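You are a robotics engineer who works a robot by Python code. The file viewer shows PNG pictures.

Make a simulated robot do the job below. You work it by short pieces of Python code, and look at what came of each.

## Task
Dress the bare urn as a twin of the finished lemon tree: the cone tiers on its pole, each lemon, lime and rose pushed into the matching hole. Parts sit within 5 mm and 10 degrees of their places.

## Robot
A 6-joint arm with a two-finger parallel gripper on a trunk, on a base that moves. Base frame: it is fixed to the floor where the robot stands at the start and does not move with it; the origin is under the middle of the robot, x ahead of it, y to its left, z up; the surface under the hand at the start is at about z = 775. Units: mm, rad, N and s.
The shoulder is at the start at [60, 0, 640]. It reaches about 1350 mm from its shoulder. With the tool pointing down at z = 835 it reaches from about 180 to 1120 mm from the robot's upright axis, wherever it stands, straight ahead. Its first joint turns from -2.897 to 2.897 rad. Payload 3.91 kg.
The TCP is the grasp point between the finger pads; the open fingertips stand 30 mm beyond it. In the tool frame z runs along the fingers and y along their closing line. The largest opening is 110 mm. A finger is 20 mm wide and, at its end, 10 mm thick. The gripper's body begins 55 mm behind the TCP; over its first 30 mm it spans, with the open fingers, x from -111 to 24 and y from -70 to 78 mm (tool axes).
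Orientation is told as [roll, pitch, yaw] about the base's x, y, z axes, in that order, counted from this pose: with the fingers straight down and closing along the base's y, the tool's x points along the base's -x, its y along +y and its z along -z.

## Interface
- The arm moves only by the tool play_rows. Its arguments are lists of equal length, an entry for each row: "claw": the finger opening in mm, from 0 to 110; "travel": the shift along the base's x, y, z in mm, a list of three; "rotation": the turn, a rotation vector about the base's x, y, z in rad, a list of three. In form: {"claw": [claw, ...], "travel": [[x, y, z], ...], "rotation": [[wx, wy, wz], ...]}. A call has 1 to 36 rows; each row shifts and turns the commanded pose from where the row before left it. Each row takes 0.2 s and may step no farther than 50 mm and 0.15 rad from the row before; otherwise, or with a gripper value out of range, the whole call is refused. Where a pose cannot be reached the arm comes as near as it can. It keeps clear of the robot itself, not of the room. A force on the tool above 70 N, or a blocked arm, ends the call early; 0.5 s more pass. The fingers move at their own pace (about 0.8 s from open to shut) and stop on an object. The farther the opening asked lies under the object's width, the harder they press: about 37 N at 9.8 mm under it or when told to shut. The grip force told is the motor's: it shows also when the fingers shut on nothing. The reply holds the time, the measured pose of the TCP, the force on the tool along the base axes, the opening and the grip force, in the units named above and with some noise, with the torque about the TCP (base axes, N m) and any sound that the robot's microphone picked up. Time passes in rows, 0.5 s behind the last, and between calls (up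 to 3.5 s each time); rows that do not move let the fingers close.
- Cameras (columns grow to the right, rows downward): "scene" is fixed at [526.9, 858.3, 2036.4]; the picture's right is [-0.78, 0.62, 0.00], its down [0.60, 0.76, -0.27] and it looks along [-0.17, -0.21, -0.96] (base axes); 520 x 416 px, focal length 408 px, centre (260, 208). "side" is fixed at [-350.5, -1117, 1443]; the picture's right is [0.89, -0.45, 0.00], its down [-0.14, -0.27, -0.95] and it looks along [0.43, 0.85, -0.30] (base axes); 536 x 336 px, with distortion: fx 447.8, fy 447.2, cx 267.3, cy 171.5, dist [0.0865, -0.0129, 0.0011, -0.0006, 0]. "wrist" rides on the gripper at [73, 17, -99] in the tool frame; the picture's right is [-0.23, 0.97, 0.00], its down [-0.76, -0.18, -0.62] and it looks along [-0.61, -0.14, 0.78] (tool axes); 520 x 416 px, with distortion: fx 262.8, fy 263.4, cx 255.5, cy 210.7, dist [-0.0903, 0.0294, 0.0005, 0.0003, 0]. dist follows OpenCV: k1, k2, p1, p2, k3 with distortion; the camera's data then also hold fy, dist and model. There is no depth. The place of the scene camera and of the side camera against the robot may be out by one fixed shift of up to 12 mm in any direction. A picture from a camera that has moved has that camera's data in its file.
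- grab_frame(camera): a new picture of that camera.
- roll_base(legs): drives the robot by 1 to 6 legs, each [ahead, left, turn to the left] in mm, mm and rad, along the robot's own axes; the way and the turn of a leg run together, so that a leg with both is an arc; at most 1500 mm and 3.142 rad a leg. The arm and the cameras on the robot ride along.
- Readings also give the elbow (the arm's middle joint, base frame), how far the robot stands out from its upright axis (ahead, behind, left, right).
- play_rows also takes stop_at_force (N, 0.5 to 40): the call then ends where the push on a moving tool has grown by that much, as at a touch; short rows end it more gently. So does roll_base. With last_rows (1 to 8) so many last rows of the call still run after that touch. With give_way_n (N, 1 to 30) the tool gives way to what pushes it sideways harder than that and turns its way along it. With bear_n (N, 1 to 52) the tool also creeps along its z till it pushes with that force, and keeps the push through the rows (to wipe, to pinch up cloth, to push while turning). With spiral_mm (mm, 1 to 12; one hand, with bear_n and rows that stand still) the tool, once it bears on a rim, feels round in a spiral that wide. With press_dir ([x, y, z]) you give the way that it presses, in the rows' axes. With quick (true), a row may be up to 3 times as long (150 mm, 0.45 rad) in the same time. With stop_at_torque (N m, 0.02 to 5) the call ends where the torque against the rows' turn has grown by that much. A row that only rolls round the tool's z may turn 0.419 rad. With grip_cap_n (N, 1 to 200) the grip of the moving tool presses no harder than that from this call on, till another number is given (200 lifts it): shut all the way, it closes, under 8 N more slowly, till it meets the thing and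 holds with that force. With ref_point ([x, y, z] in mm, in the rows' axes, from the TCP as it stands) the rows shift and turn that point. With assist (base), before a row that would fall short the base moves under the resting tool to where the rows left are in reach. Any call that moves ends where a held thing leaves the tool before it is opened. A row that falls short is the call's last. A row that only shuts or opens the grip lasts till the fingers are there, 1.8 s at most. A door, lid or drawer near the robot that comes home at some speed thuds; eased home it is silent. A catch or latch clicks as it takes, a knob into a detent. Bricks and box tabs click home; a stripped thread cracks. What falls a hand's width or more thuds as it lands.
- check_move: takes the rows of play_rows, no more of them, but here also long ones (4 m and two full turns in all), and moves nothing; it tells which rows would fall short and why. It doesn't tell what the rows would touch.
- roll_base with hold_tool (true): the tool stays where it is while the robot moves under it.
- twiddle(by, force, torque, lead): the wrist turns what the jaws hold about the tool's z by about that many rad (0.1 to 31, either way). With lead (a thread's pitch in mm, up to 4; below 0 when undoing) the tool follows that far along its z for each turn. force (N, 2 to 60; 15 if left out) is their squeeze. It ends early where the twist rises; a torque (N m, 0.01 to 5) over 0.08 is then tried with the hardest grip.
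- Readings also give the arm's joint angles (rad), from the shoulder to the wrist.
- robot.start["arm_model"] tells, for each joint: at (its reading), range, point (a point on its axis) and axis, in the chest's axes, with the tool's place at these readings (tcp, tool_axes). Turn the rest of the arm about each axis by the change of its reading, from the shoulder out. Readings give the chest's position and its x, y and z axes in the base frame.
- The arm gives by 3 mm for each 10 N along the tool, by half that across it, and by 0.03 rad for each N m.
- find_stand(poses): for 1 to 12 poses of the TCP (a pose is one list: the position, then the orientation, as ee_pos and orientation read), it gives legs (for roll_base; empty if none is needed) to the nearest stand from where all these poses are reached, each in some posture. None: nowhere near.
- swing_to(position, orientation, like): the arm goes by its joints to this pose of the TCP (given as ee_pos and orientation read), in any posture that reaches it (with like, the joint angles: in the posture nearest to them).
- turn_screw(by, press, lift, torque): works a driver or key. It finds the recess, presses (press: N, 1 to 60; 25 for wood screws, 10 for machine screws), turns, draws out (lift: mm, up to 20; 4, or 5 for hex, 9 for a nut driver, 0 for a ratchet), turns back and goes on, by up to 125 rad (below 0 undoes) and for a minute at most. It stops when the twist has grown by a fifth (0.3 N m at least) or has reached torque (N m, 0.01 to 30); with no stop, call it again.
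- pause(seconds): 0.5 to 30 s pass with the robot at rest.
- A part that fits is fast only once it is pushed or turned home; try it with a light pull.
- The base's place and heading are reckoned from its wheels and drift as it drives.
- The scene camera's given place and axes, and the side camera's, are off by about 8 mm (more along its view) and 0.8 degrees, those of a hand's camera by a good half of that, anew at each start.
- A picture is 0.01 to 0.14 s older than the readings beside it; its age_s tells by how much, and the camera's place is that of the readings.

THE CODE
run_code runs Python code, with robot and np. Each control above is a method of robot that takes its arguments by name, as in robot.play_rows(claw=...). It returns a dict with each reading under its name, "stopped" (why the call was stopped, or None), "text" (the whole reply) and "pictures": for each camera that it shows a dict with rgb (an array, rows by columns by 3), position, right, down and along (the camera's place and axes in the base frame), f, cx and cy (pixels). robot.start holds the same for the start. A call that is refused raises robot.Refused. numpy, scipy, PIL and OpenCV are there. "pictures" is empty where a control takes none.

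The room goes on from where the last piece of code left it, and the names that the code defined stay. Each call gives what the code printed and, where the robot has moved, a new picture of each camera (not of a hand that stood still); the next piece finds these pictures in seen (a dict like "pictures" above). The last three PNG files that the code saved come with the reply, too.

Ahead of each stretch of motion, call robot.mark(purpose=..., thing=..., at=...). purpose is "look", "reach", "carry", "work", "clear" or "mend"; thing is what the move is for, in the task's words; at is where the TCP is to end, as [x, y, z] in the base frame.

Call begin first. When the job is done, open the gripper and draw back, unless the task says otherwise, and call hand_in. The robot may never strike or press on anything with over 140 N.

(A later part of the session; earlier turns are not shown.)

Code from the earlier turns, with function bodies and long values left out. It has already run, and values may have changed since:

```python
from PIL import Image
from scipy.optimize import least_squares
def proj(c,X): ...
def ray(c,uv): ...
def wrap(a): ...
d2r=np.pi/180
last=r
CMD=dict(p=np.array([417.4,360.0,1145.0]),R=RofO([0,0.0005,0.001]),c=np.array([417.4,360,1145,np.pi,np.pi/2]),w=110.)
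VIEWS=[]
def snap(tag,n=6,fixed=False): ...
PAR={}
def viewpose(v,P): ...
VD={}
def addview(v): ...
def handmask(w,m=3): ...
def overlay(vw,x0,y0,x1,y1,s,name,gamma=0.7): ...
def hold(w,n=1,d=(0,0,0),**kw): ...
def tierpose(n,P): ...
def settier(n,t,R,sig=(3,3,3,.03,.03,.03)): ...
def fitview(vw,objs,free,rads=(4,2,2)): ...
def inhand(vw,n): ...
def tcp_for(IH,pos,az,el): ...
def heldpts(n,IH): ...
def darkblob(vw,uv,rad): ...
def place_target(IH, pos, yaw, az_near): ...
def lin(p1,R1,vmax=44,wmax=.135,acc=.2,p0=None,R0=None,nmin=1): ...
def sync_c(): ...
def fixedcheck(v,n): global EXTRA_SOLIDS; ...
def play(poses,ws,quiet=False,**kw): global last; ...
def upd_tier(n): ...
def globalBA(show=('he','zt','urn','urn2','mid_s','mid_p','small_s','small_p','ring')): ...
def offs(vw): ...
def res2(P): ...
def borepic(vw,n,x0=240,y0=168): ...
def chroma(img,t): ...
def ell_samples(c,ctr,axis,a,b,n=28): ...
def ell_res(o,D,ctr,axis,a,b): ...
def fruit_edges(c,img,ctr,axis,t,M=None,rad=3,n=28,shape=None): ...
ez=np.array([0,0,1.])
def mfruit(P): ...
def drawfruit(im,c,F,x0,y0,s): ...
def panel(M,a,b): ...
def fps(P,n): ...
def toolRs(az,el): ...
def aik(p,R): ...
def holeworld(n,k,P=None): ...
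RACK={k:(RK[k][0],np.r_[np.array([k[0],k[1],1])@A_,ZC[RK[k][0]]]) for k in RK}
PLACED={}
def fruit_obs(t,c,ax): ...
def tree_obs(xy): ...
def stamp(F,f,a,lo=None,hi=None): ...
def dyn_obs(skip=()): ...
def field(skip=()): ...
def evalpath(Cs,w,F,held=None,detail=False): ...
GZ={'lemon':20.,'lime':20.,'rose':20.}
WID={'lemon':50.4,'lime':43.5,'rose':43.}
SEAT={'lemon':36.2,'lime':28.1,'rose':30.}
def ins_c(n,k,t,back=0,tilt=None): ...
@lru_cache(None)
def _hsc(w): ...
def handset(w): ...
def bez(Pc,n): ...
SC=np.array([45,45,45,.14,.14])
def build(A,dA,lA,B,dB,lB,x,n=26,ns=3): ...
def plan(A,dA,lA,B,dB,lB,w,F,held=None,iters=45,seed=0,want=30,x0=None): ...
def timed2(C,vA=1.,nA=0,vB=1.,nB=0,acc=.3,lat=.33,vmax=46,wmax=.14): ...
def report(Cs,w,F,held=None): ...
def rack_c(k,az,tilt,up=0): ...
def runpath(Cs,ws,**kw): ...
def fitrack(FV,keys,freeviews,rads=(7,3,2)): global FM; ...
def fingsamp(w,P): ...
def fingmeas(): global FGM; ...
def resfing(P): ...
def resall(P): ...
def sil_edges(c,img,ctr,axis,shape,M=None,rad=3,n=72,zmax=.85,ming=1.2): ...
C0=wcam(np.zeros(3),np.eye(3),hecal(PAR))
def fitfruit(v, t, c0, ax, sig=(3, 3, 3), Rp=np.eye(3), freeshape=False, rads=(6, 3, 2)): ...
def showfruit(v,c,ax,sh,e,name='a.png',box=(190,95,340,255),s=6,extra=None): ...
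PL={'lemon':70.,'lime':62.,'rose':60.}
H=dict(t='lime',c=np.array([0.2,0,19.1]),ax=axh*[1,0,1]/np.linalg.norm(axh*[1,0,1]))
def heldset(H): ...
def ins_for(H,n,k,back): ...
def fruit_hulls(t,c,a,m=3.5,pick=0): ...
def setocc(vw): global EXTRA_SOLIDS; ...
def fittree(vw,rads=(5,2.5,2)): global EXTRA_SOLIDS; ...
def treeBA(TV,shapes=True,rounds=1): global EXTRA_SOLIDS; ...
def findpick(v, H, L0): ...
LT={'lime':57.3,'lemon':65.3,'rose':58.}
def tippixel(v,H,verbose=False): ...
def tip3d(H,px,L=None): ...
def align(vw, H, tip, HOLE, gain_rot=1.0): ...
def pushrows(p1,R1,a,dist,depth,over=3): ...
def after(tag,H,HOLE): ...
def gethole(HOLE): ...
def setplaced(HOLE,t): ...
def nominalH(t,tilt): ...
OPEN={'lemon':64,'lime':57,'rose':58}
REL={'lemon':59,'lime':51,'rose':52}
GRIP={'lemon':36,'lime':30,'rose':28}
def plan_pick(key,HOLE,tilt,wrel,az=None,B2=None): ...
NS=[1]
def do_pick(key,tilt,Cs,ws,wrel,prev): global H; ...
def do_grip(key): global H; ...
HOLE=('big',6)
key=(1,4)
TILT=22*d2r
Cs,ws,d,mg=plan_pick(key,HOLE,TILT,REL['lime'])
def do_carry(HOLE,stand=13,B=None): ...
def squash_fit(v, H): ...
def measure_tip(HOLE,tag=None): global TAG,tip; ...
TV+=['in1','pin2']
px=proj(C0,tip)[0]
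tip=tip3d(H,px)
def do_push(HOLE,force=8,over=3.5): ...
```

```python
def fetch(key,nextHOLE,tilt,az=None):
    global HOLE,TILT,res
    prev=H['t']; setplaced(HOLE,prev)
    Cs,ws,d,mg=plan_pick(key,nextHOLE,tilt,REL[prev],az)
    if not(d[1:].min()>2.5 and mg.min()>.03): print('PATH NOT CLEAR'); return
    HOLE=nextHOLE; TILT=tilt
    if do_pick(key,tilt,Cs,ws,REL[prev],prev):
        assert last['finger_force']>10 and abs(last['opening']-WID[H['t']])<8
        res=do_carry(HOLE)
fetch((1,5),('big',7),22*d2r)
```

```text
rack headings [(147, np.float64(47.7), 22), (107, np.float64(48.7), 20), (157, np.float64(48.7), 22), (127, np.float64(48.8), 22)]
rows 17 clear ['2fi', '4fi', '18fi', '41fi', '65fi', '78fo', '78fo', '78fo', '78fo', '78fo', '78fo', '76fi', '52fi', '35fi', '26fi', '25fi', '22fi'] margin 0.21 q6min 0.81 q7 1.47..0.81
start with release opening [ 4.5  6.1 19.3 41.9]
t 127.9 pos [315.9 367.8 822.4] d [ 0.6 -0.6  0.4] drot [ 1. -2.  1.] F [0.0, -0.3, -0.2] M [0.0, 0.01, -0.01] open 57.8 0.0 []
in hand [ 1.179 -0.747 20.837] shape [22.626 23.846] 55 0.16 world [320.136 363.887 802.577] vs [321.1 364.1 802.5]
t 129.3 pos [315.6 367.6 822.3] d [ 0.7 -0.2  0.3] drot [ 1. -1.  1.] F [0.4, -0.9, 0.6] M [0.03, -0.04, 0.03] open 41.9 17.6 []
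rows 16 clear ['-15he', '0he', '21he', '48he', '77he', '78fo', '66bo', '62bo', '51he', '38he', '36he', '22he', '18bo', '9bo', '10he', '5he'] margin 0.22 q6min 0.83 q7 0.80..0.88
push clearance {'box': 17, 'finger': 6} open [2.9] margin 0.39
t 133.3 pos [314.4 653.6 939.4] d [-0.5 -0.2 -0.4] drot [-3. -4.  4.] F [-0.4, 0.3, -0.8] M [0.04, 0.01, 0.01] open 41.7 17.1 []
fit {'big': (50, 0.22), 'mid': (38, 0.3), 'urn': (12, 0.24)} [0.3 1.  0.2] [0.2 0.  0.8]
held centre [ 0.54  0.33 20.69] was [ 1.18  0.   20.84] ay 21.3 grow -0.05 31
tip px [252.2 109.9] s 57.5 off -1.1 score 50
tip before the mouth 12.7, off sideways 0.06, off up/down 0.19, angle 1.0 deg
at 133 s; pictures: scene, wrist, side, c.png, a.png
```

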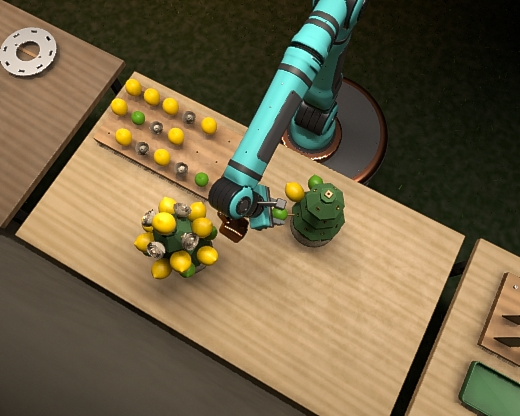

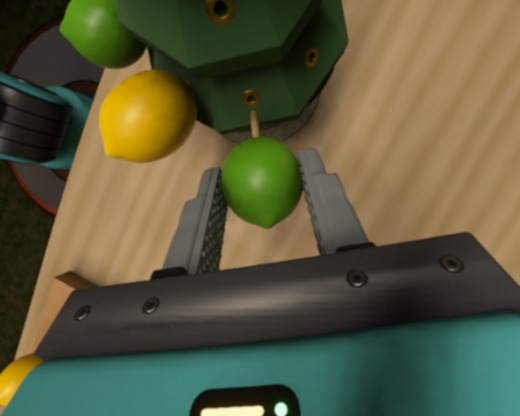

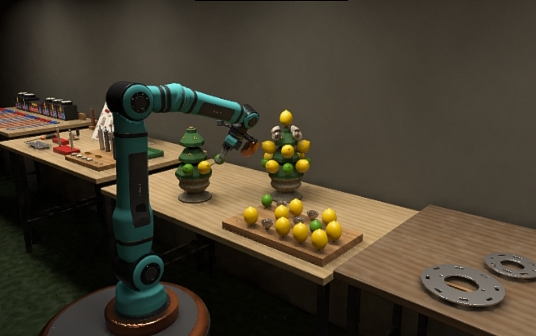

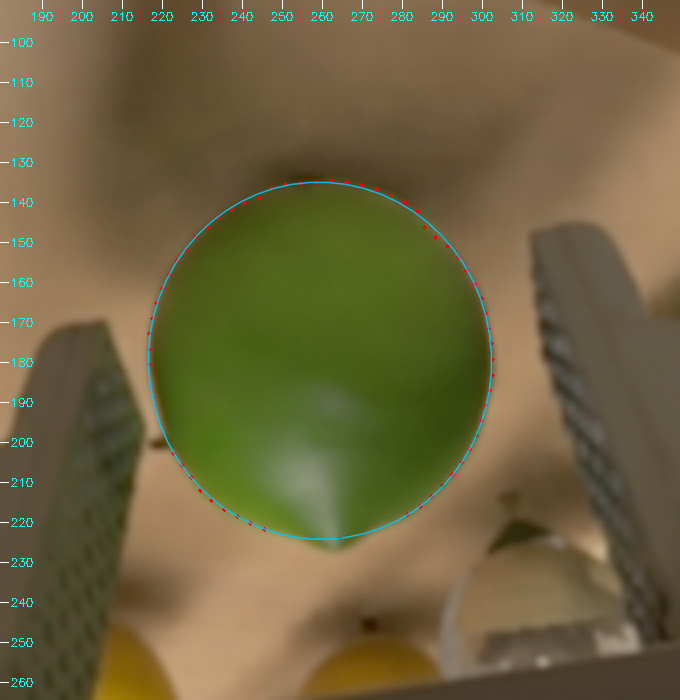

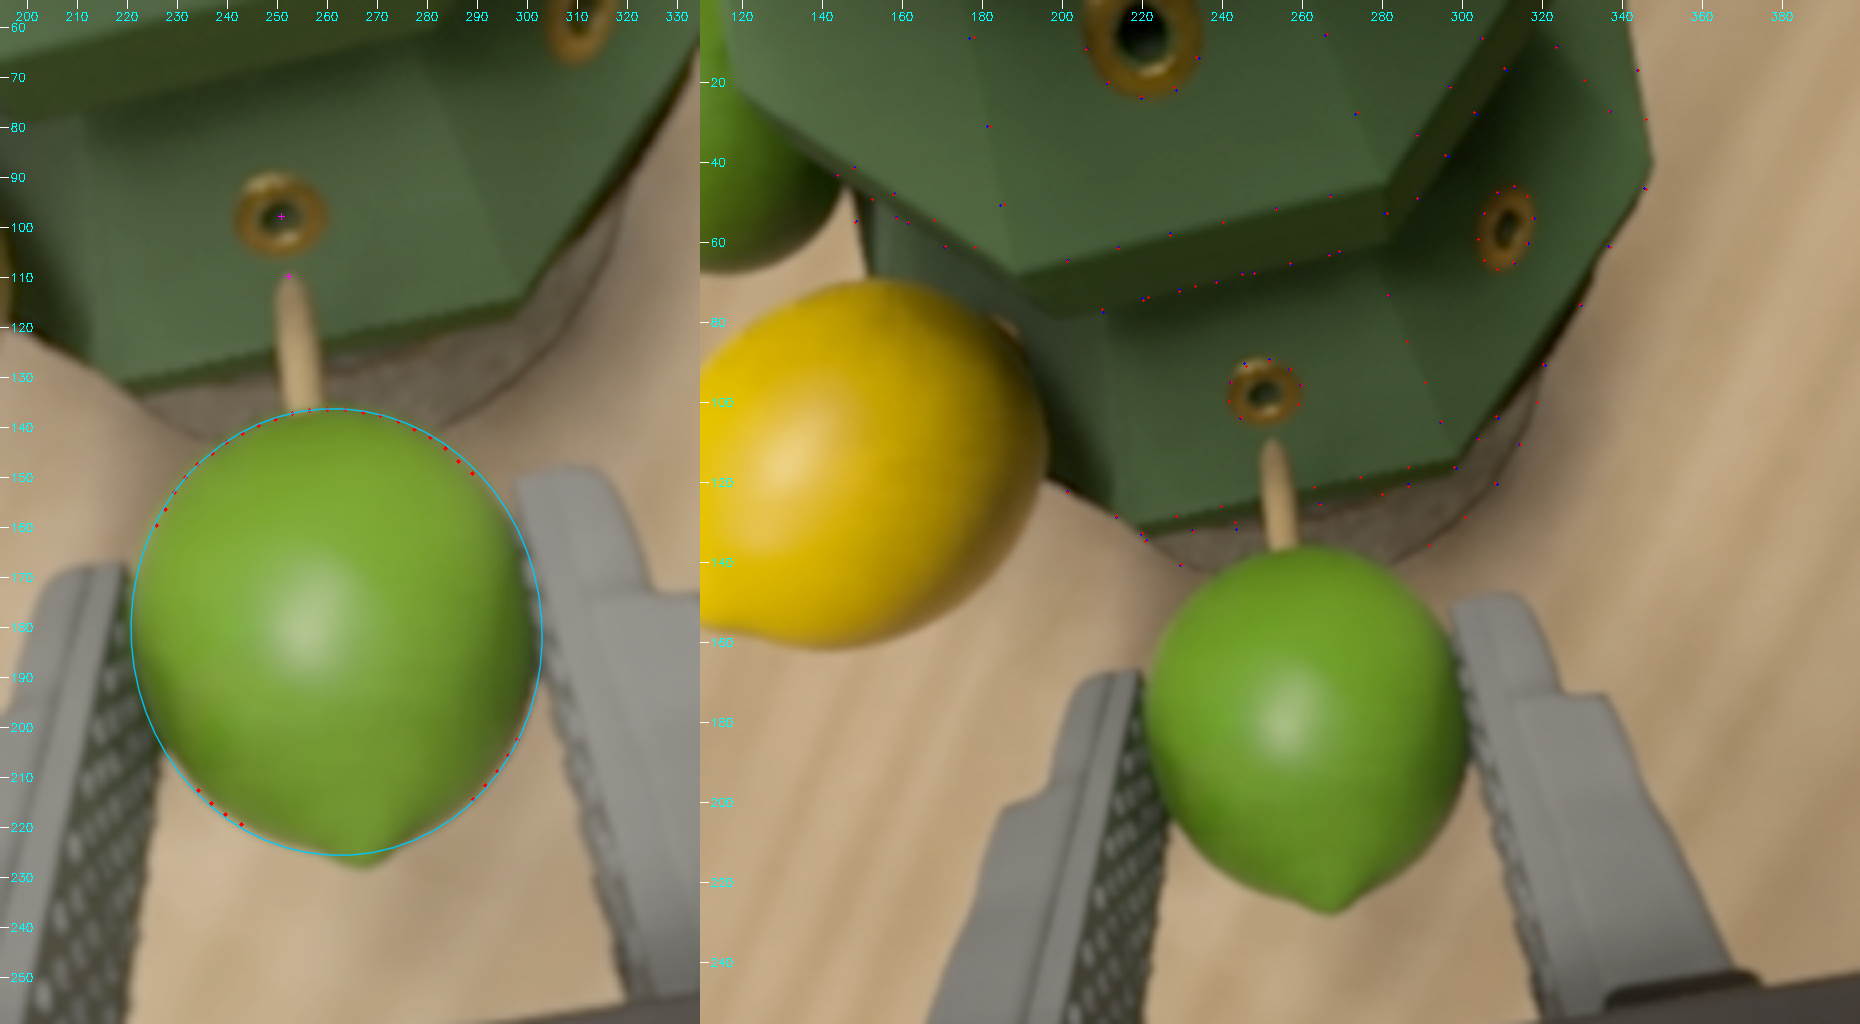

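```python
def eval2(C,w,F,held):
    d,names,q,mg=evalpath(C,w,F,held,True); near=(names=='finger')|(names=='held'); return np.c_[d[:,near].min(1),d[:,~near].min(1)],q,mg
def plan(A,dA,lA,B,dB,lB,w,F,held=None,iters=60,seed=0,want=30,x0=None):
    rng=np.random.default_rng(seed); ns=3
    C=build(A,dA,lA,B,dB,lB,np.zeros(12)); d,q,mg=eval2(C,w,F,held); dA1=d[ns]; dB1=d[-ns-1]; mreq=min(.12,mg[ns]-.005,mg[-ns-1]-.005)
    def cost(x):
        C=build(A,dA,lA,B,dB,lB,x,n=34); d,q,mg=eval2(C,w,F,held); D=np.diff(C,axis=0)/SC
        L=np.linalg.norm(D[:,:3],axis=1); Wn=np.linalg.norm(D[:,3:],axis=1); seg=(L**4+Wn**4)**.25
        s=np.r_[0,np.cumsum(L*45)][:,None]; need=np.minimum(want,np.minimum(dA1-.5+.22*np.abs(s-s[ns]),dB1-.5+.22*np.abs(s-s[-ns-1])))
        pen=np.maximum(need-d,0)[ns:-ns]; T_=D/np.maximum(np.linalg.norm(D,axis=1,keepdims=True),1e-6); bend=(np.diff(T_,axis=0)**2).sum(1)/(seg[1:]+seg[:-1]+.05)
        return seg.sum()+.25*(L.sum()+Wn.sum())+.35*pen.sum()+.04*(pen**2).sum()+200*np.maximum(mreq-mg,0).sum()+30*np.maximum(.35-q[:,5],0).sum()+2.5*bend.sum()+.6*np.abs(np.diff(q[:,[4,6]],axis=0)).sum()
    sg=np.r_[.8,.8,np.full(10,1.6)]; best=(1e18,None); hz=np.cross(ez,(B-A)[:3]); hz/=np.linalg.norm(hz)
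    for z in(0,2,4,6):
        for l in(-2.5,0,2.5):
            x=np.zeros(12); x[2:5]=x[7:10]=ez*z+hz*l; c=cost(x)
            if c<best[0]: best=(c,x)
    mu=best[1].copy(); Cv=np.diag(sg**2)
    for it in range(iters):
        Xs=rng.multivariate_normal(mu,Cv,24); cs=np.array([cost(x) for x in Xs]); I=np.argsort(cs)[:6]
        if cs[I[0]]<best[0]: best=(cs[I[0]],Xs[I[0]])
        wt=np.log(6.5)-np.log(np.arange(1,7)); wt/=wt.sum(); Y=Xs[I]-mu; Cv=.78*Cv+.22*(Y.T*wt)@Y; mu=mu+wt@Y
    return best
def report(Cs,w,F,held=None):
    d,names,q,mg=evalpath(Cs,w,F,held,True); near=(names=='finger')|(names=='held'); far=d[:,~near]; i,j=np.unravel_index(far.argmin(),far.shape)
    print('rows',len(Cs),'fingers/held',d[:,near].min(1).astype(int).tolist(),'rest %d (%s, row %d)'%(far.min(),names[~near][j],i),'margin %.2f'%mg.min(),'q7 %.2f..%.2f'%(q[0,6],q[-1,6]))
    return np.minimum(d[:,near].min(1),far.min(1)-6),mg
def fetch(key,nextHOLE,tilt,az=None):
    global HOLE,TILT,res
    prev=H['t']; setplaced(HOLE,prev); wrel=round(max(2*H['sh'][0]+6,last['opening']+8))
    Cs,ws,d,mg=plan_pick(key,nextHOLE,tilt,wrel,az)
    if not(d[1:].min()>2 and mg.min()>.03): print('PATH NOT CLEAR'); return
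    HOLE=nextHOLE; TILT=tilt
    if do_pick(key,tilt,Cs,ws,wrel,prev):
        assert last['finger_force']>10 and abs(last['opening']-WID[H['t']])<9
        res=do_carry(HOLE)
def step(key,nextHOLE,tilt):
    dd,st=do_push(HOLE)
    if abs(dd-SEAT[H['t']])<1.8 and st: fetch(key,nextHOLE,tilt)
    else: print('NOT SEATED?')
OPEN.update(lime=59,lemon=66)
step((2,3),('big',0),25*d2r)
```

```text
tip before the mouth 12.7, off sideways 0.06, off up/down 0.19, angle 1.0 deg
STOP: stopped in row 11: the force on the tool changed by as much as was asked; the commanded pose now lies on the row's line, as far along as the tool got
t 136.4 pos [285.6 671.1 916.1] d [-0.1  0.1  0.2] drot [-4.  7.  6.] F [-2.5, 1.6, 1.4] M [0.02, 0.11, 0.03] open 41.7 17.8 ["stopped in row 11: the force on the tool changed by as much as was asked; the commanded pose now lies on the row's line, as far along as the tool got"]
fit {'big': (25, 0.26), 'mid': (36, 0.25), 'urn': (3, 0.29)} [ 0.3  1.2 -0.1] [0.4 0.2 1.5]
centre from mouth 28.7 (seat 28.4), sideways -0.21, up 0.58 force along axis -1.6
rack headings [(162, np.float64(47.6), 15), (152, np.float64(47.7), 15), (172, np.float64(48.5), 9), (142, np.float64(48.7), 10)]
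rows 19 fingers/held [-2, 6, 14, 30, 54, 80, 150, 150, 86, 81, 150, 150, 72, 55, 46, 33, 21, 16, 15] rest 29 (box, row 7) margin 0.33 q7 0.91..0.15
start with release opening [ 2.5  6.3 15.4 31.1]
t 141.8 pos [448.7 261.  829.2] d [ 0.5 -0.6  0.3] drot [1. 2. 2.] F [-0.6, -0.2, -0.1] M [0.04, -0.07, -0.03] open 65.9 0.0 []
in hand [ 0.231 -1.115 20.712] shape [26.918 32.166] 46 0.18 world [456.365 256.562 810.175] vs [455.8 258.8 809.8]
t 143.9 pos [448.6 260.9 829.5] d [0.7 0.3 0.6] drot [-2.  1.  3.] F [-0.1, -0.3, 1.1] M [0.03, -0.09, -0.01] open 48.6 17.7 []
rows 20 fingers/held [-16, -1, 18, 35, 31, 52, 74, 79, 71, 58, 57, 52, 69, 62, 50, 44, 37, 23, 10, 6] rest 31 (box, row 9) margin 0.17 q7 0.15..0.39
push clearance {'finger': 9} open [5.4] margin 0.21
t 149.2 pos [339.8 752.2 945.9] d [ 2.2 -2.   0.8] drot [ 1. -4. -0.] F [-0.3, 0.6, -0.7] M [0.04, 0.02, -0.03] open 48.6 17.8 []
fit {'big': (47, 0.26), 'mid': (25, 0.37), 'urn': (13, 0.3)} [ 0.2  0.9 -1.1] [1.3 1.  0.3]
held centre [ 0.44 -0.58 20.83] was [ 0.23  0.   20.71] ay 25.4 grow -0.15 33
tip px [250.8 101.3] s 62.8 off 0.5 score 58
tip before the mouth 13.8, off sideways -1.92, off up/down -3.54, angle 2.1 deg
at 149 s; pictures: scene, wrist, side, b.png, c.png, a.png
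```

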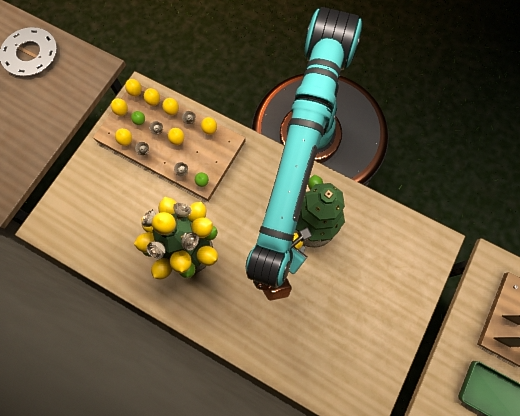

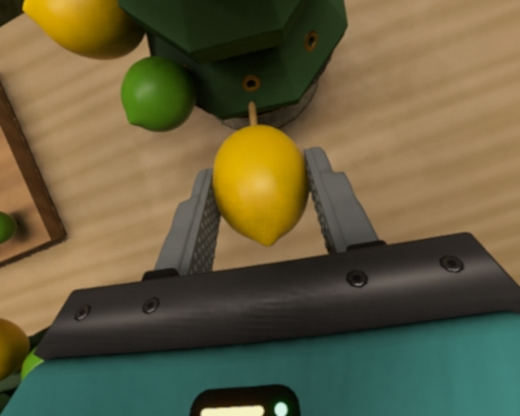

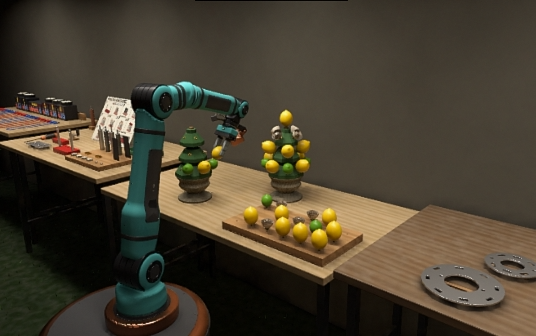

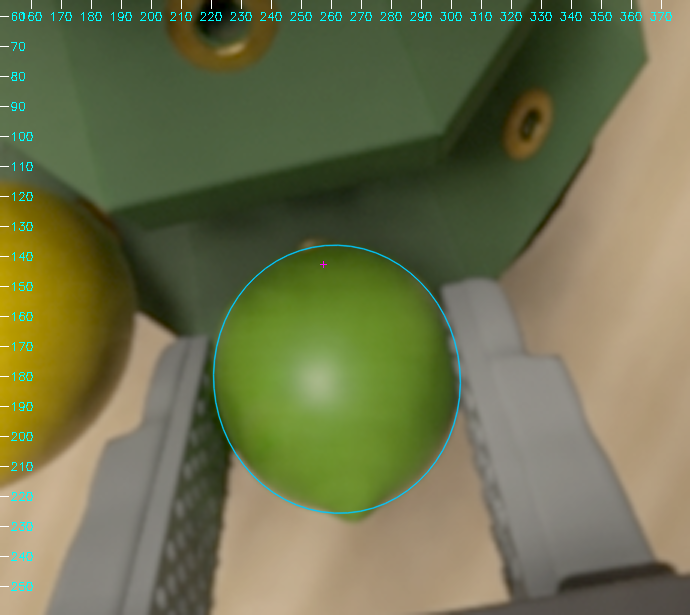

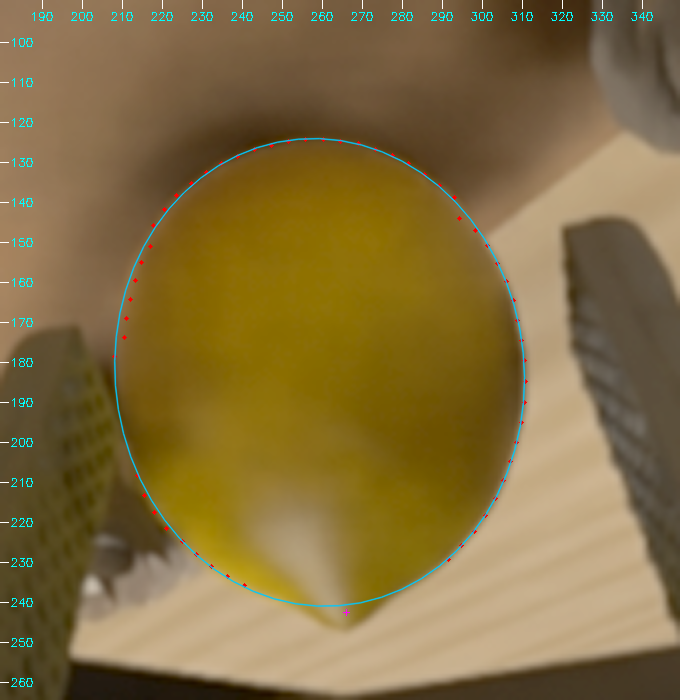

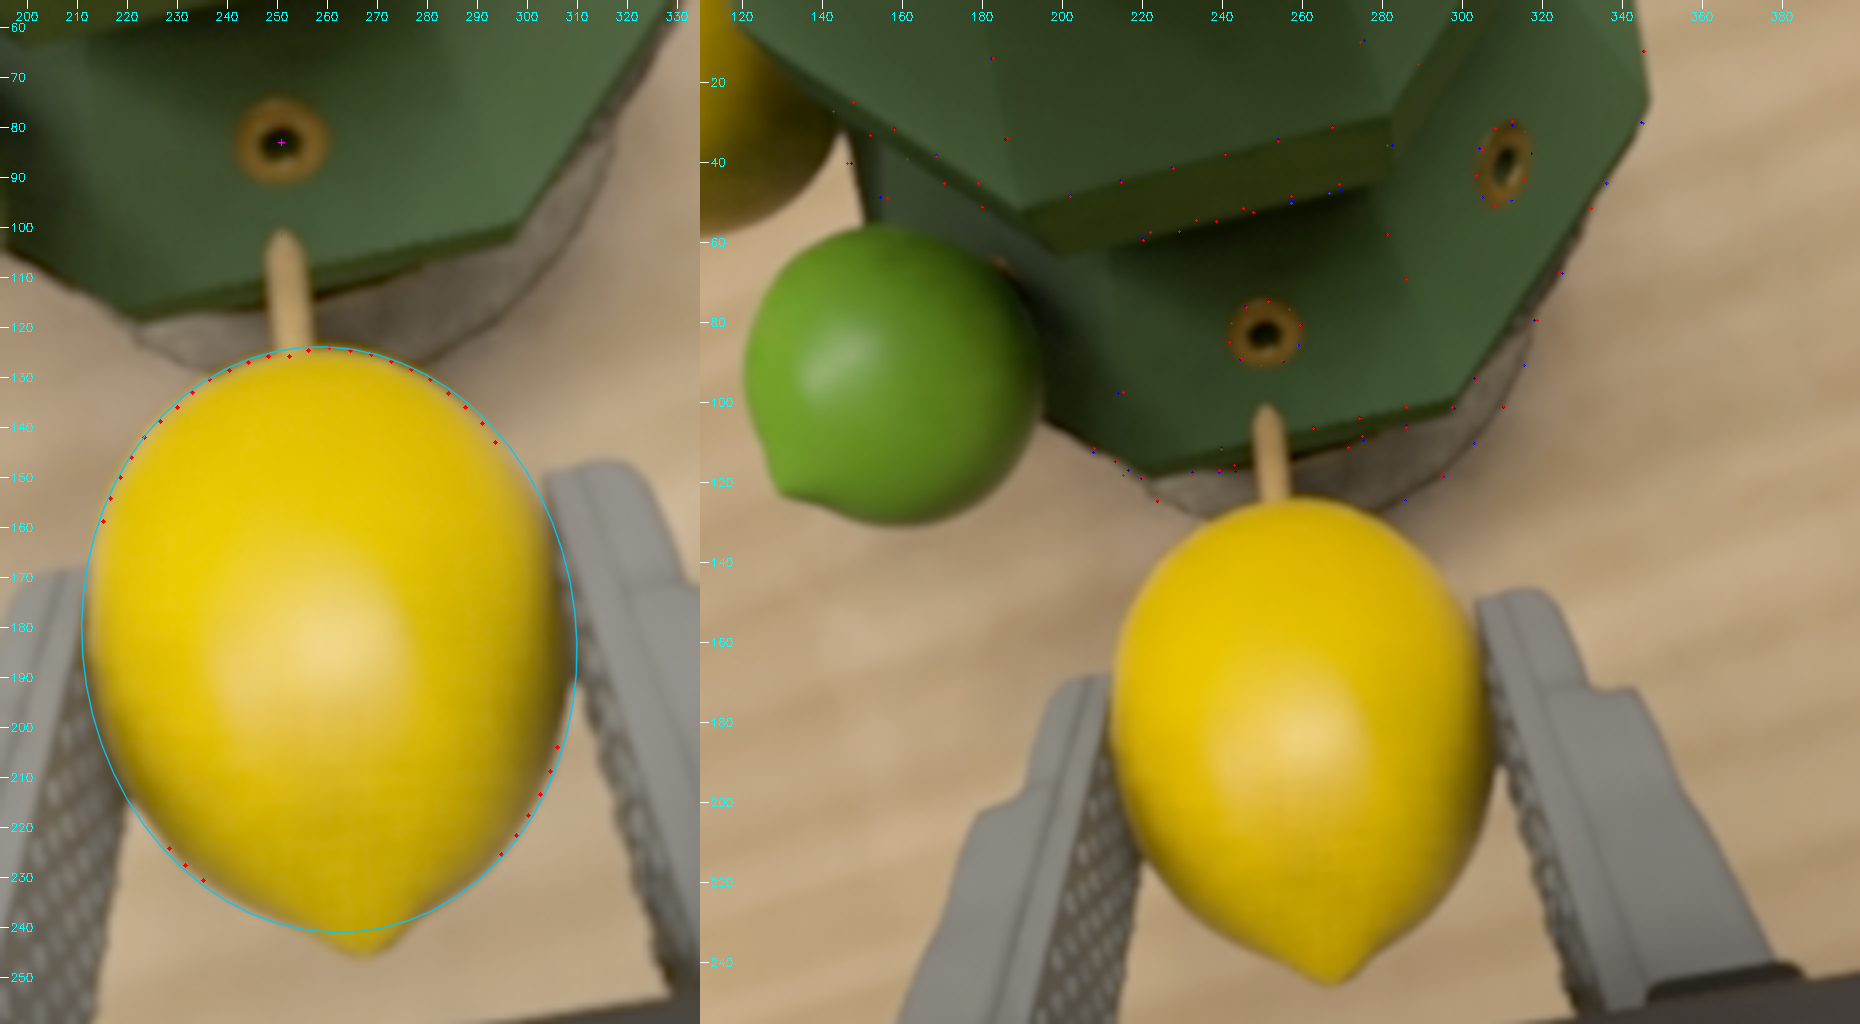

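```python
LT['lemon']=65.0; SEAT['lime']=28.6; SEAT['lemon']=36.3
tip=tip3d(H,proj(C0,tip)[0],64.6)
step((2,5),('big',1),25*d2r)
```

```text
tip before the mouth 14.5, off sideways -1.85, off up/down -2.97, angle 1.6 deg
STOP: stopped in row 11: the force on the tool changed by as much as was asked; the commanded pose now lies on the row's line, as far along as the tool got
t 152.4 pos [302.3 748.  921.1] d [ 0.1 -0.6  0. ] drot [-8. -2.  3.] F [2.2, -1.6, 0.9] M [-0.01, -0.03, 0.04] open 48.5 17.6 ["stopped in row 11: the force on the tool changed by as much as was asked; the commanded pose now lies on the row's line, as far along as the tool got"]
fit {'big': (30, 0.37), 'mid': (51, 0.71), 'urn': (3, 0.07)} [0.3 0.3 0.2] [ 0.4 -2.  -1.7]
centre from mouth 35.8 (seat 36.3), sideways 0.81, up 1.95 force along axis 2.0
rack headings [(197, np.float64(46.1), 13), (207, np.float64(46.5), 10), (177, np.float64(46.6), 11), (237, np.float64(47.0), 11)]
rows 17 fingers/held [2, 4, 16, 28, 43, 64, 74, 88, 71, 69, 68, 71, 46, 24, 14, 12, 12] rest 30 (box, row 16) margin 0.16 q7 0.40..-0.50
start with release opening [ 2.6  4.6 16.4 29. ]
t 157.3 pos [393.2 392.1 822.7] d [ 0.7 -2.3  1.1] drot [-4. -1. -1.] F [0.0, 1.1, -1.5] M [0.01, -0.03, 0.0] open 59.6 0.0 []
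in hand [ 2.377 -0.659 21.792] shape [21.841 24.553] 55 0.23 world [399.144 393.674 802.549] vs [400.1 396.6 802.5]
t 159.2 pos [391.  392.3 821.3] d [ 0.3 -0.8  0.7] drot [-0. -2.  2.] F [0.9, 1.2, 2.7] M [0.04, -0.05, -0.01] open 41.4 17.7 []
rows 20 fingers/held [-16, -1, 17, 45, 60, 47, 49, 65, 64, 75, 62, 51, 33, 30, 34, 38, 35, 23, 11, 6] rest 30 (box, row 5) margin 0.12 q7 -0.50..-0.12
push clearance {'finger': 7} open [2.7] margin 0.17
t 164.3 pos [274.9 834.3 940.9] d [ 0.4 -0.6 -0.7] drot [-1. -1.  0.] F [-0.4, 0.5, -1.0] M [0.0, 0.03, 0.02] open 41.4 16.8 []
fit {'big': (54, 0.34), 'mid': (30, 0.49), 'urn': (12, 0.29)} [ 0.7  0.4 -0.1] [ 1.1  0.7 -1.1]
held centre [ 0.46  0.21 22.11] was [ 0.    0.   21.79] ay 20.8 grow 0.22 31
tip px [252.7 107.5] s 55.8 off 0.3 score 45
tip before the mouth 12.8, off sideways -0.79, off up/down -2.01, angle 1.4 deg
at 164 s; pictures: scene, wrist, side, b.png, c.png, a.png
```

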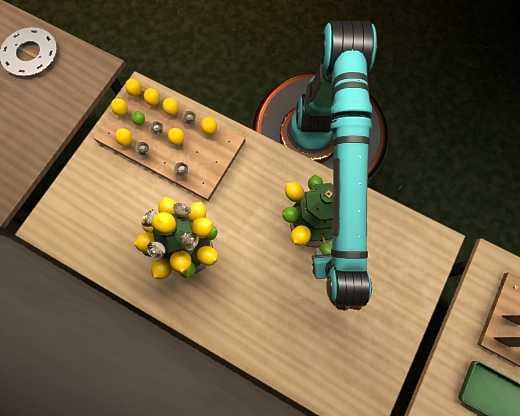

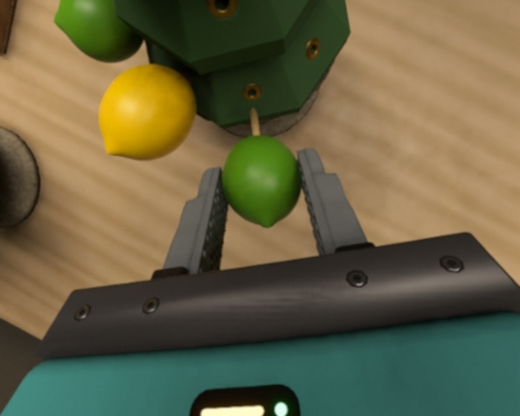

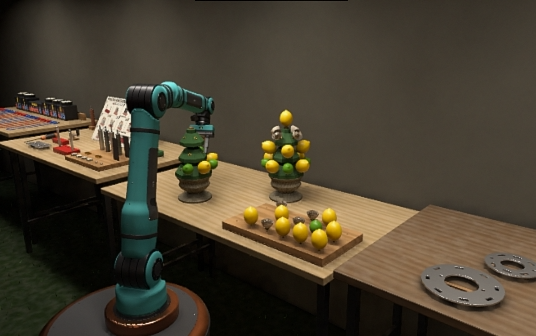

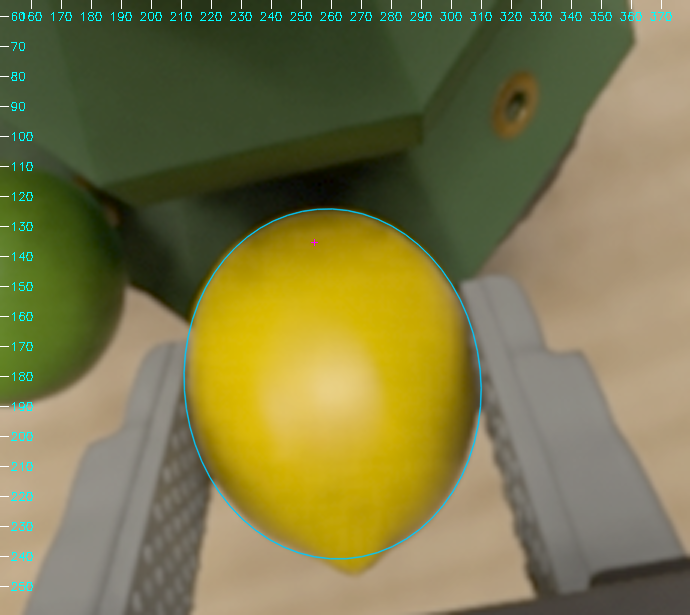

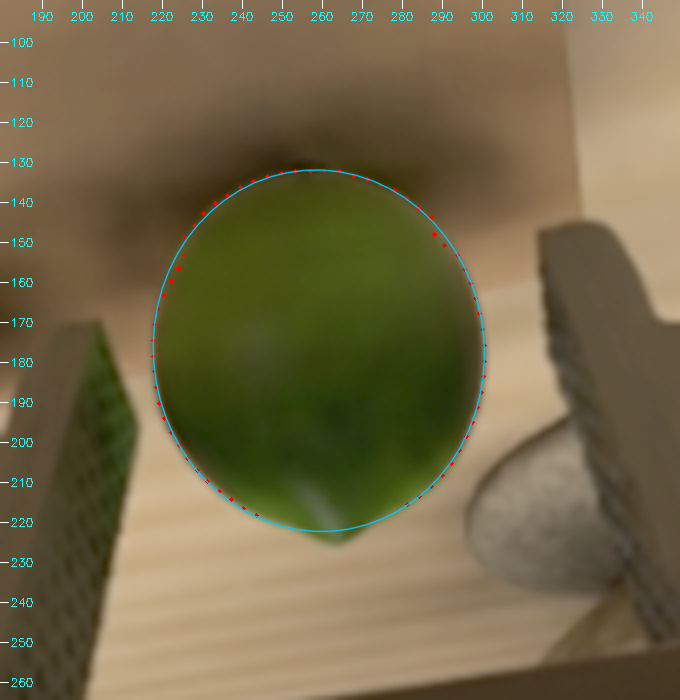

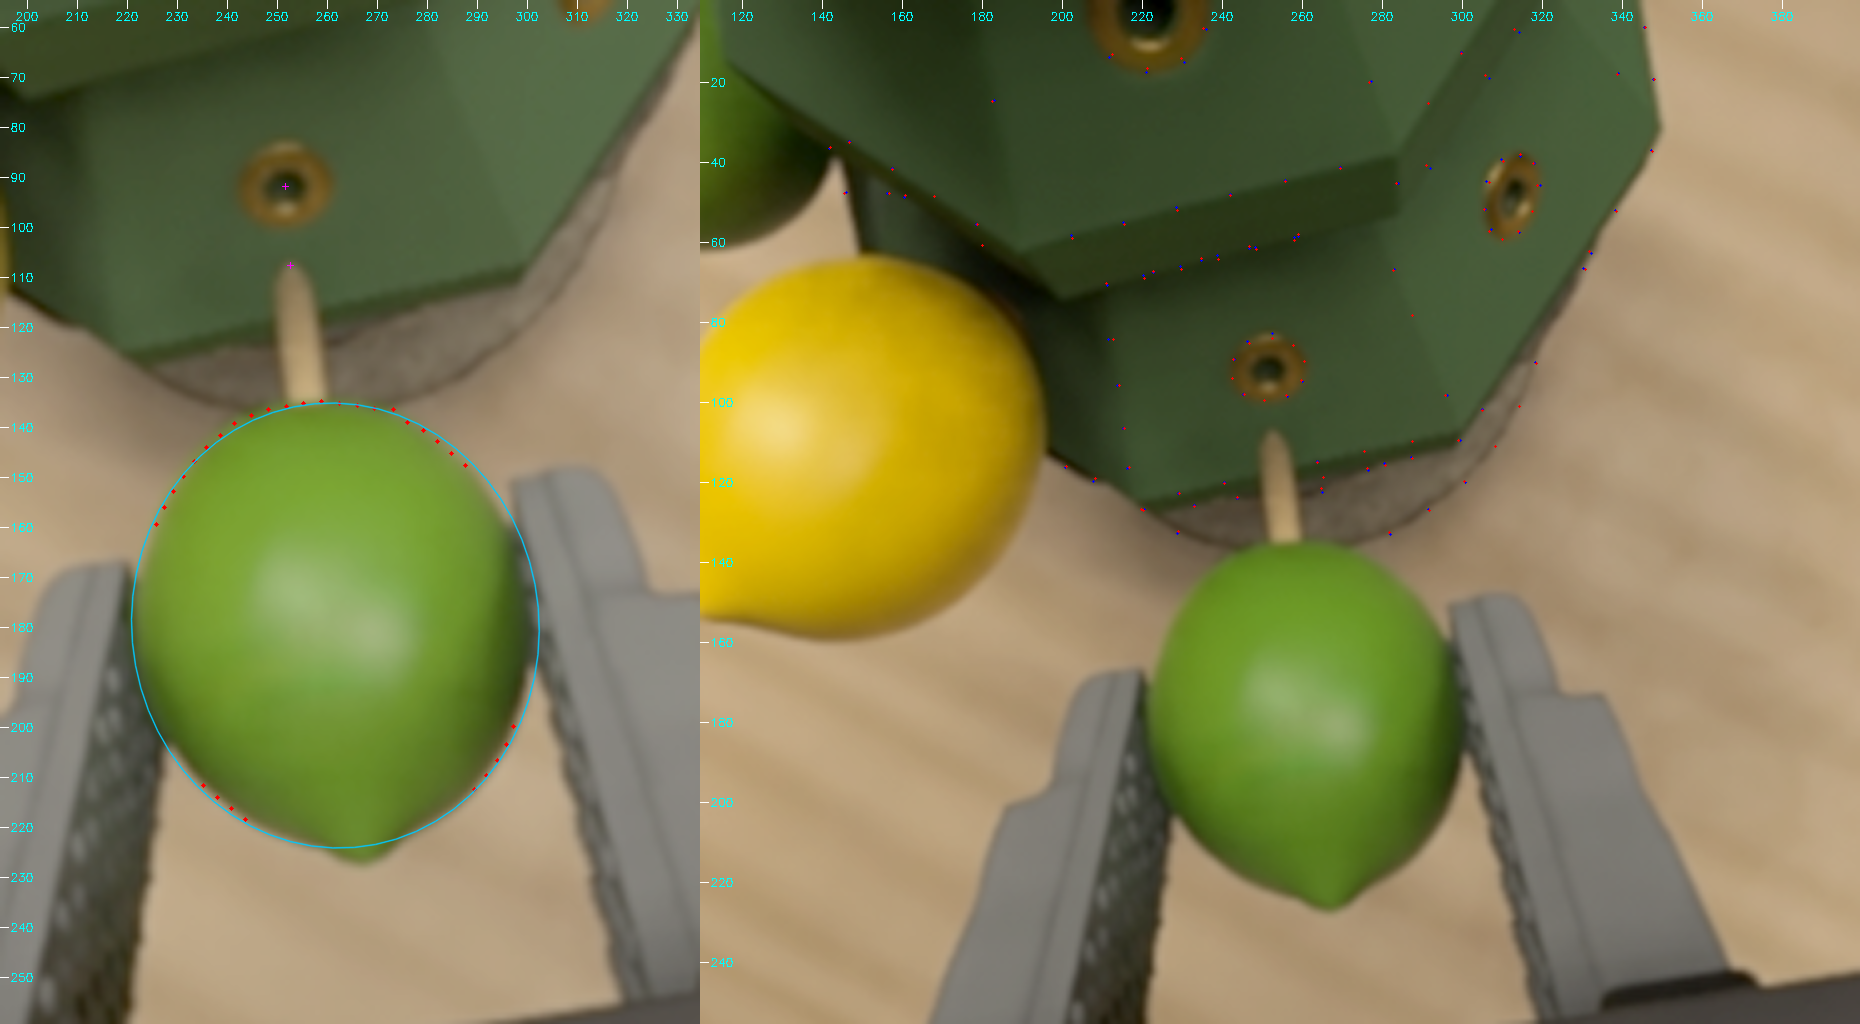

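```python
print([v['tag'] for v in VIEWS[-12:]])
TV=[v['tag'] for v in VIEWS if v['tag'].startswith('pin')]+[v['tag'] for v in VIEWS if v['tag'].startswith('in') and '_' in v['tag']][-2:]
treeBA(TV)
def retip(w=.5):
    global tip
    px,s,off,sc=tippixel(VD[TAG],H); tip=tip3d(H,px,LT[H['t']]*(1-w)+s*w)
retip()
step((0,4),('big',2),22*d2r)
```

```text
['in1c', 'at2', 'pin2', 'in2_36', 'at3', 'pin3', 'in3_39', 'at4', 'pin4', 'in4_42', 'at5', 'pin5']
big_w [203.552 724.809 849.437  -0.002   0.002   0.214]
mid_w [203.631 724.388 917.146  -0.001  -0.003   0.211]
small_w [203.144 724.628 986.135   0.002  -0.      0.207]
big_s [74.761 15.228 49.618 51.506 19.112 66.889  8.287 33.68 ]
mid_s [56.788 16.045 31.626 51.189 18.707 66.329  8.377 33.708]
small_s [48.502 15.025 21.248 54.216 18.901 66.617  8.289 33.373]
ring [6.315 0.229]
urn [ 203.734  724.657  848.674   77.053   61.929 1060.753    7.914    0.214   75.471  742.105]
[('pin1', [-1.1, 1.4, 0.1]), ('pin2', [0.8, 0.6, -0.1]), ('pin3', [0.0, 0.8, 0.3]), ('pin4', [0.0, 0.7, -0.7]), ('pin5', [0.5, 0.3, -0.2]), ('in3_39', [0.1, 1.1, 0.0]), ('in4_42', [0.3, 0.3, 0.2])]
{('pin1', 'big'): (63, 0.22), ('pin1', 'mid'): (35, 0.28), ('pin1', 'urn'): (15, 0.21), ('pin2', 'big'): (50, 0.31), ('pin2', 'mid'): (33, 0.25), ('pin2', 'urn'): (9, 0.23), ('pin3', 'big'): (50, 0.17), ('pin3', 'mid'): (39, 0.2), ('pin3', 'urn'): (12, 0.28), ('pin4', 'big'): (47, 0.21), ('pin4', 'mid'): (25, 0.32), ('pin4', 'urn'): (13, 0.31), ('pin5', 'big'): (54, 0.23), ('pin5', 'mid'): (30, 0.22), ('pin5', 'urn'): (12, 0.23), ('in3_39', 'big'): (25, 0.17), ('in3_39', 'mid'): (36, 0.25), ('in3_39', 'urn'): (3, 0.3), ('in4_42', 'big'): (30, 0.3), ('in4_42', 'mid'): (50, 0.35), ('in4_42', 'urn'): (3, 0.14), ('scene', 'big'): (49, 0.27), ('scene', 'mid'): (15, 0.38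), ('scene', 'small'): (63, 0.19), ('scene', 'urn'): (45, 0.12)}
tip before the mouth 13.4, off sideways -0.69, off up/down -1.65, angle 0.6 deg
t 167.0 pos [254.3 805.6 918.7] d [0.7 1.7 2.2] drot [ 2. -2.  3.] F [3.3, 6.1, 3.5] M [0.01, -0.04, 0.01] open 41.4 17.5 []
fit {'big': (26, 0.28), 'mid': (36, 0.29), 'urn': (2, 0.62)} [ 0.6  0.3 -0.2] [ 1.   0.5 -1.4]
centre from mouth 27.5 (seat 28.6), sideways 0.70, up 1.45 force along axis 7.7
NOT SEATED?
at 167 s; pictures: scene, wrist, side, b.png
```

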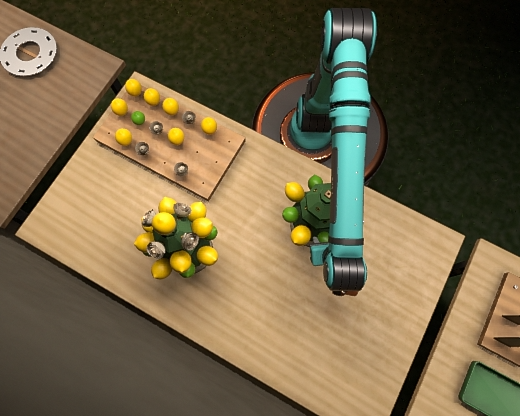

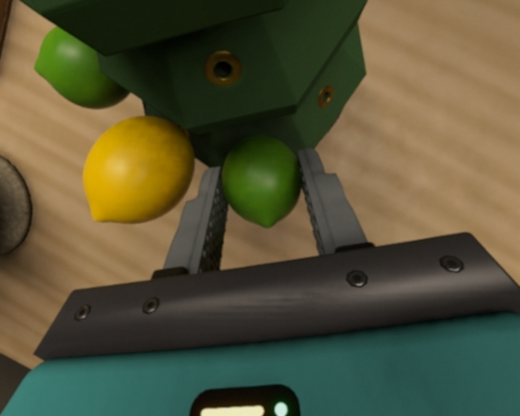

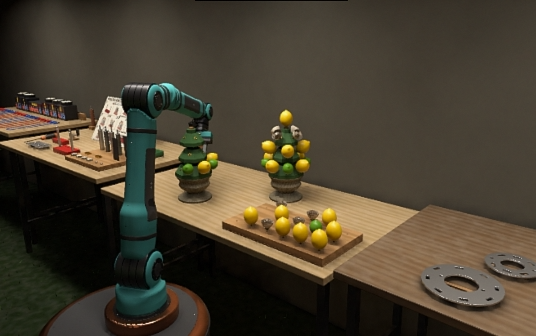

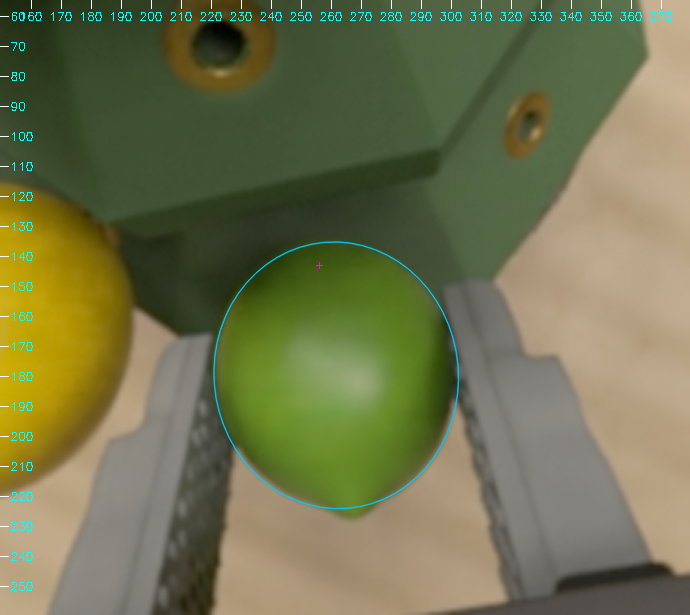

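```python
def do_pick(key,tilt,Cs,ws,wrel,prev):
    t=RACK[key][0]; NS[0]+=1
    robot.mark(purpose='clear',thing=prev,at=[float(x) for x in Cs[3,:3]])
    release(wrel)
    robot.mark(purpose='reach',thing=t,at=[float(x) for x in Cs[-1,:3]])
    r=runpath(Cs,ws); assert not r['stopped']
    return do_grip(key)
def release(wrel):
    F=np.array(last['ft_force']); p,R=CMD['p'].copy(),CMD['R'].copy()
    if np.linalg.norm(F)>5: d=F*.2; play([(p+d,R),(p+d,R)],[CMD['w'],wrel],quiet=True)
    else: hold(wrel,1,quiet=True)
def step(key,nextHOLE,tilt):
    retip(.6); dd,st=do_push(HOLE,over=4.5); a=gethole(HOLE)[1]
    if abs(dd-SEAT[H['t']])<2 and (st or np.array(last['ft_force'])@a>5): fetch(key,nextHOLE,tilt)
    else: print('NOT SEATED?')
fetch((0,4),('big',2),22*d2r)
```

```text
rack headings [(252, np.float64(58.3), 25), (232, np.float64(59.5), 12), (242, np.float64(59.9), 18), (272, np.float64(60.3), 29)]
rows 22 fingers/held [-2, 6, 18, 30, 40, 30, 31, 44, 59, 69, 81, 150, 150, 150, 150, 150, 74, 56, 41, 32, 27, 25] rest 43 (cam, row 0) margin 0.13 q7 -0.13..-1.94
start with release opening [ 2.6  6.3 18.9 31.7]
t 173.3 pos [271.  256.4 827.6] d [ 1.5 -1.3 -1.7] drot [ 3. -1.  5.] F [-0.4, 0.6, 0.0] M [0.0, 0.0, -0.01] open 66.0 0.1 []
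in hand [ 2.579  0.979 19.054] shape [26.238 32.614] 54 0.24 world [271.18  261.232 809.695] vs [271.3 264.5 809.8]
t 175.2 pos [268.4 255.9 827.2] d [ 0.5  0.2 -1.2] drot [ 3. -3.  4.] F [3.0, 1.8, -0.1] M [0.09, -0.19, -0.01] open 47.1 17.4 []
rows 24 fingers/held [-15, 0, 20, 46, 73, 123, 123, 123, 123, 123, 123, 123, 67, 44, 30, 31, 34, 35, 42, 36, 32, 23, 11, 6] rest 58 (body, row 0) margin 0.17 q7 -1.94..-0.62
push clearance {'finger': 9} open [4.5] margin 0.26
t 181.4 pos [174.  857.3 945.1] d [-0.8 -0.7  1.4] drot [-1. -1.  2.] F [-0.3, -0.5, -0.3] M [0.04, 0.04, 0.0] open 47.1 18.1 []
fit {'big': (48, 0.31), 'mid': (28, 0.32), 'urn': (10, 0.18)} [ 1.   0.9 -0.8] [ 0.2 -0.2 -0.4]
held centre [ 2.28 -0.46 20.12] was [ 0.    0.   19.05] ay 25.1 grow -0.02 34
tip px [250.9  95. ] s 70.5 off 0.9 score 39
tip before the mouth 12.7, off sideways 0.06, off up/down 6.07, angle 3.6 deg
at 181 s; pictures: scene, wrist, side, c.png, a.png
```

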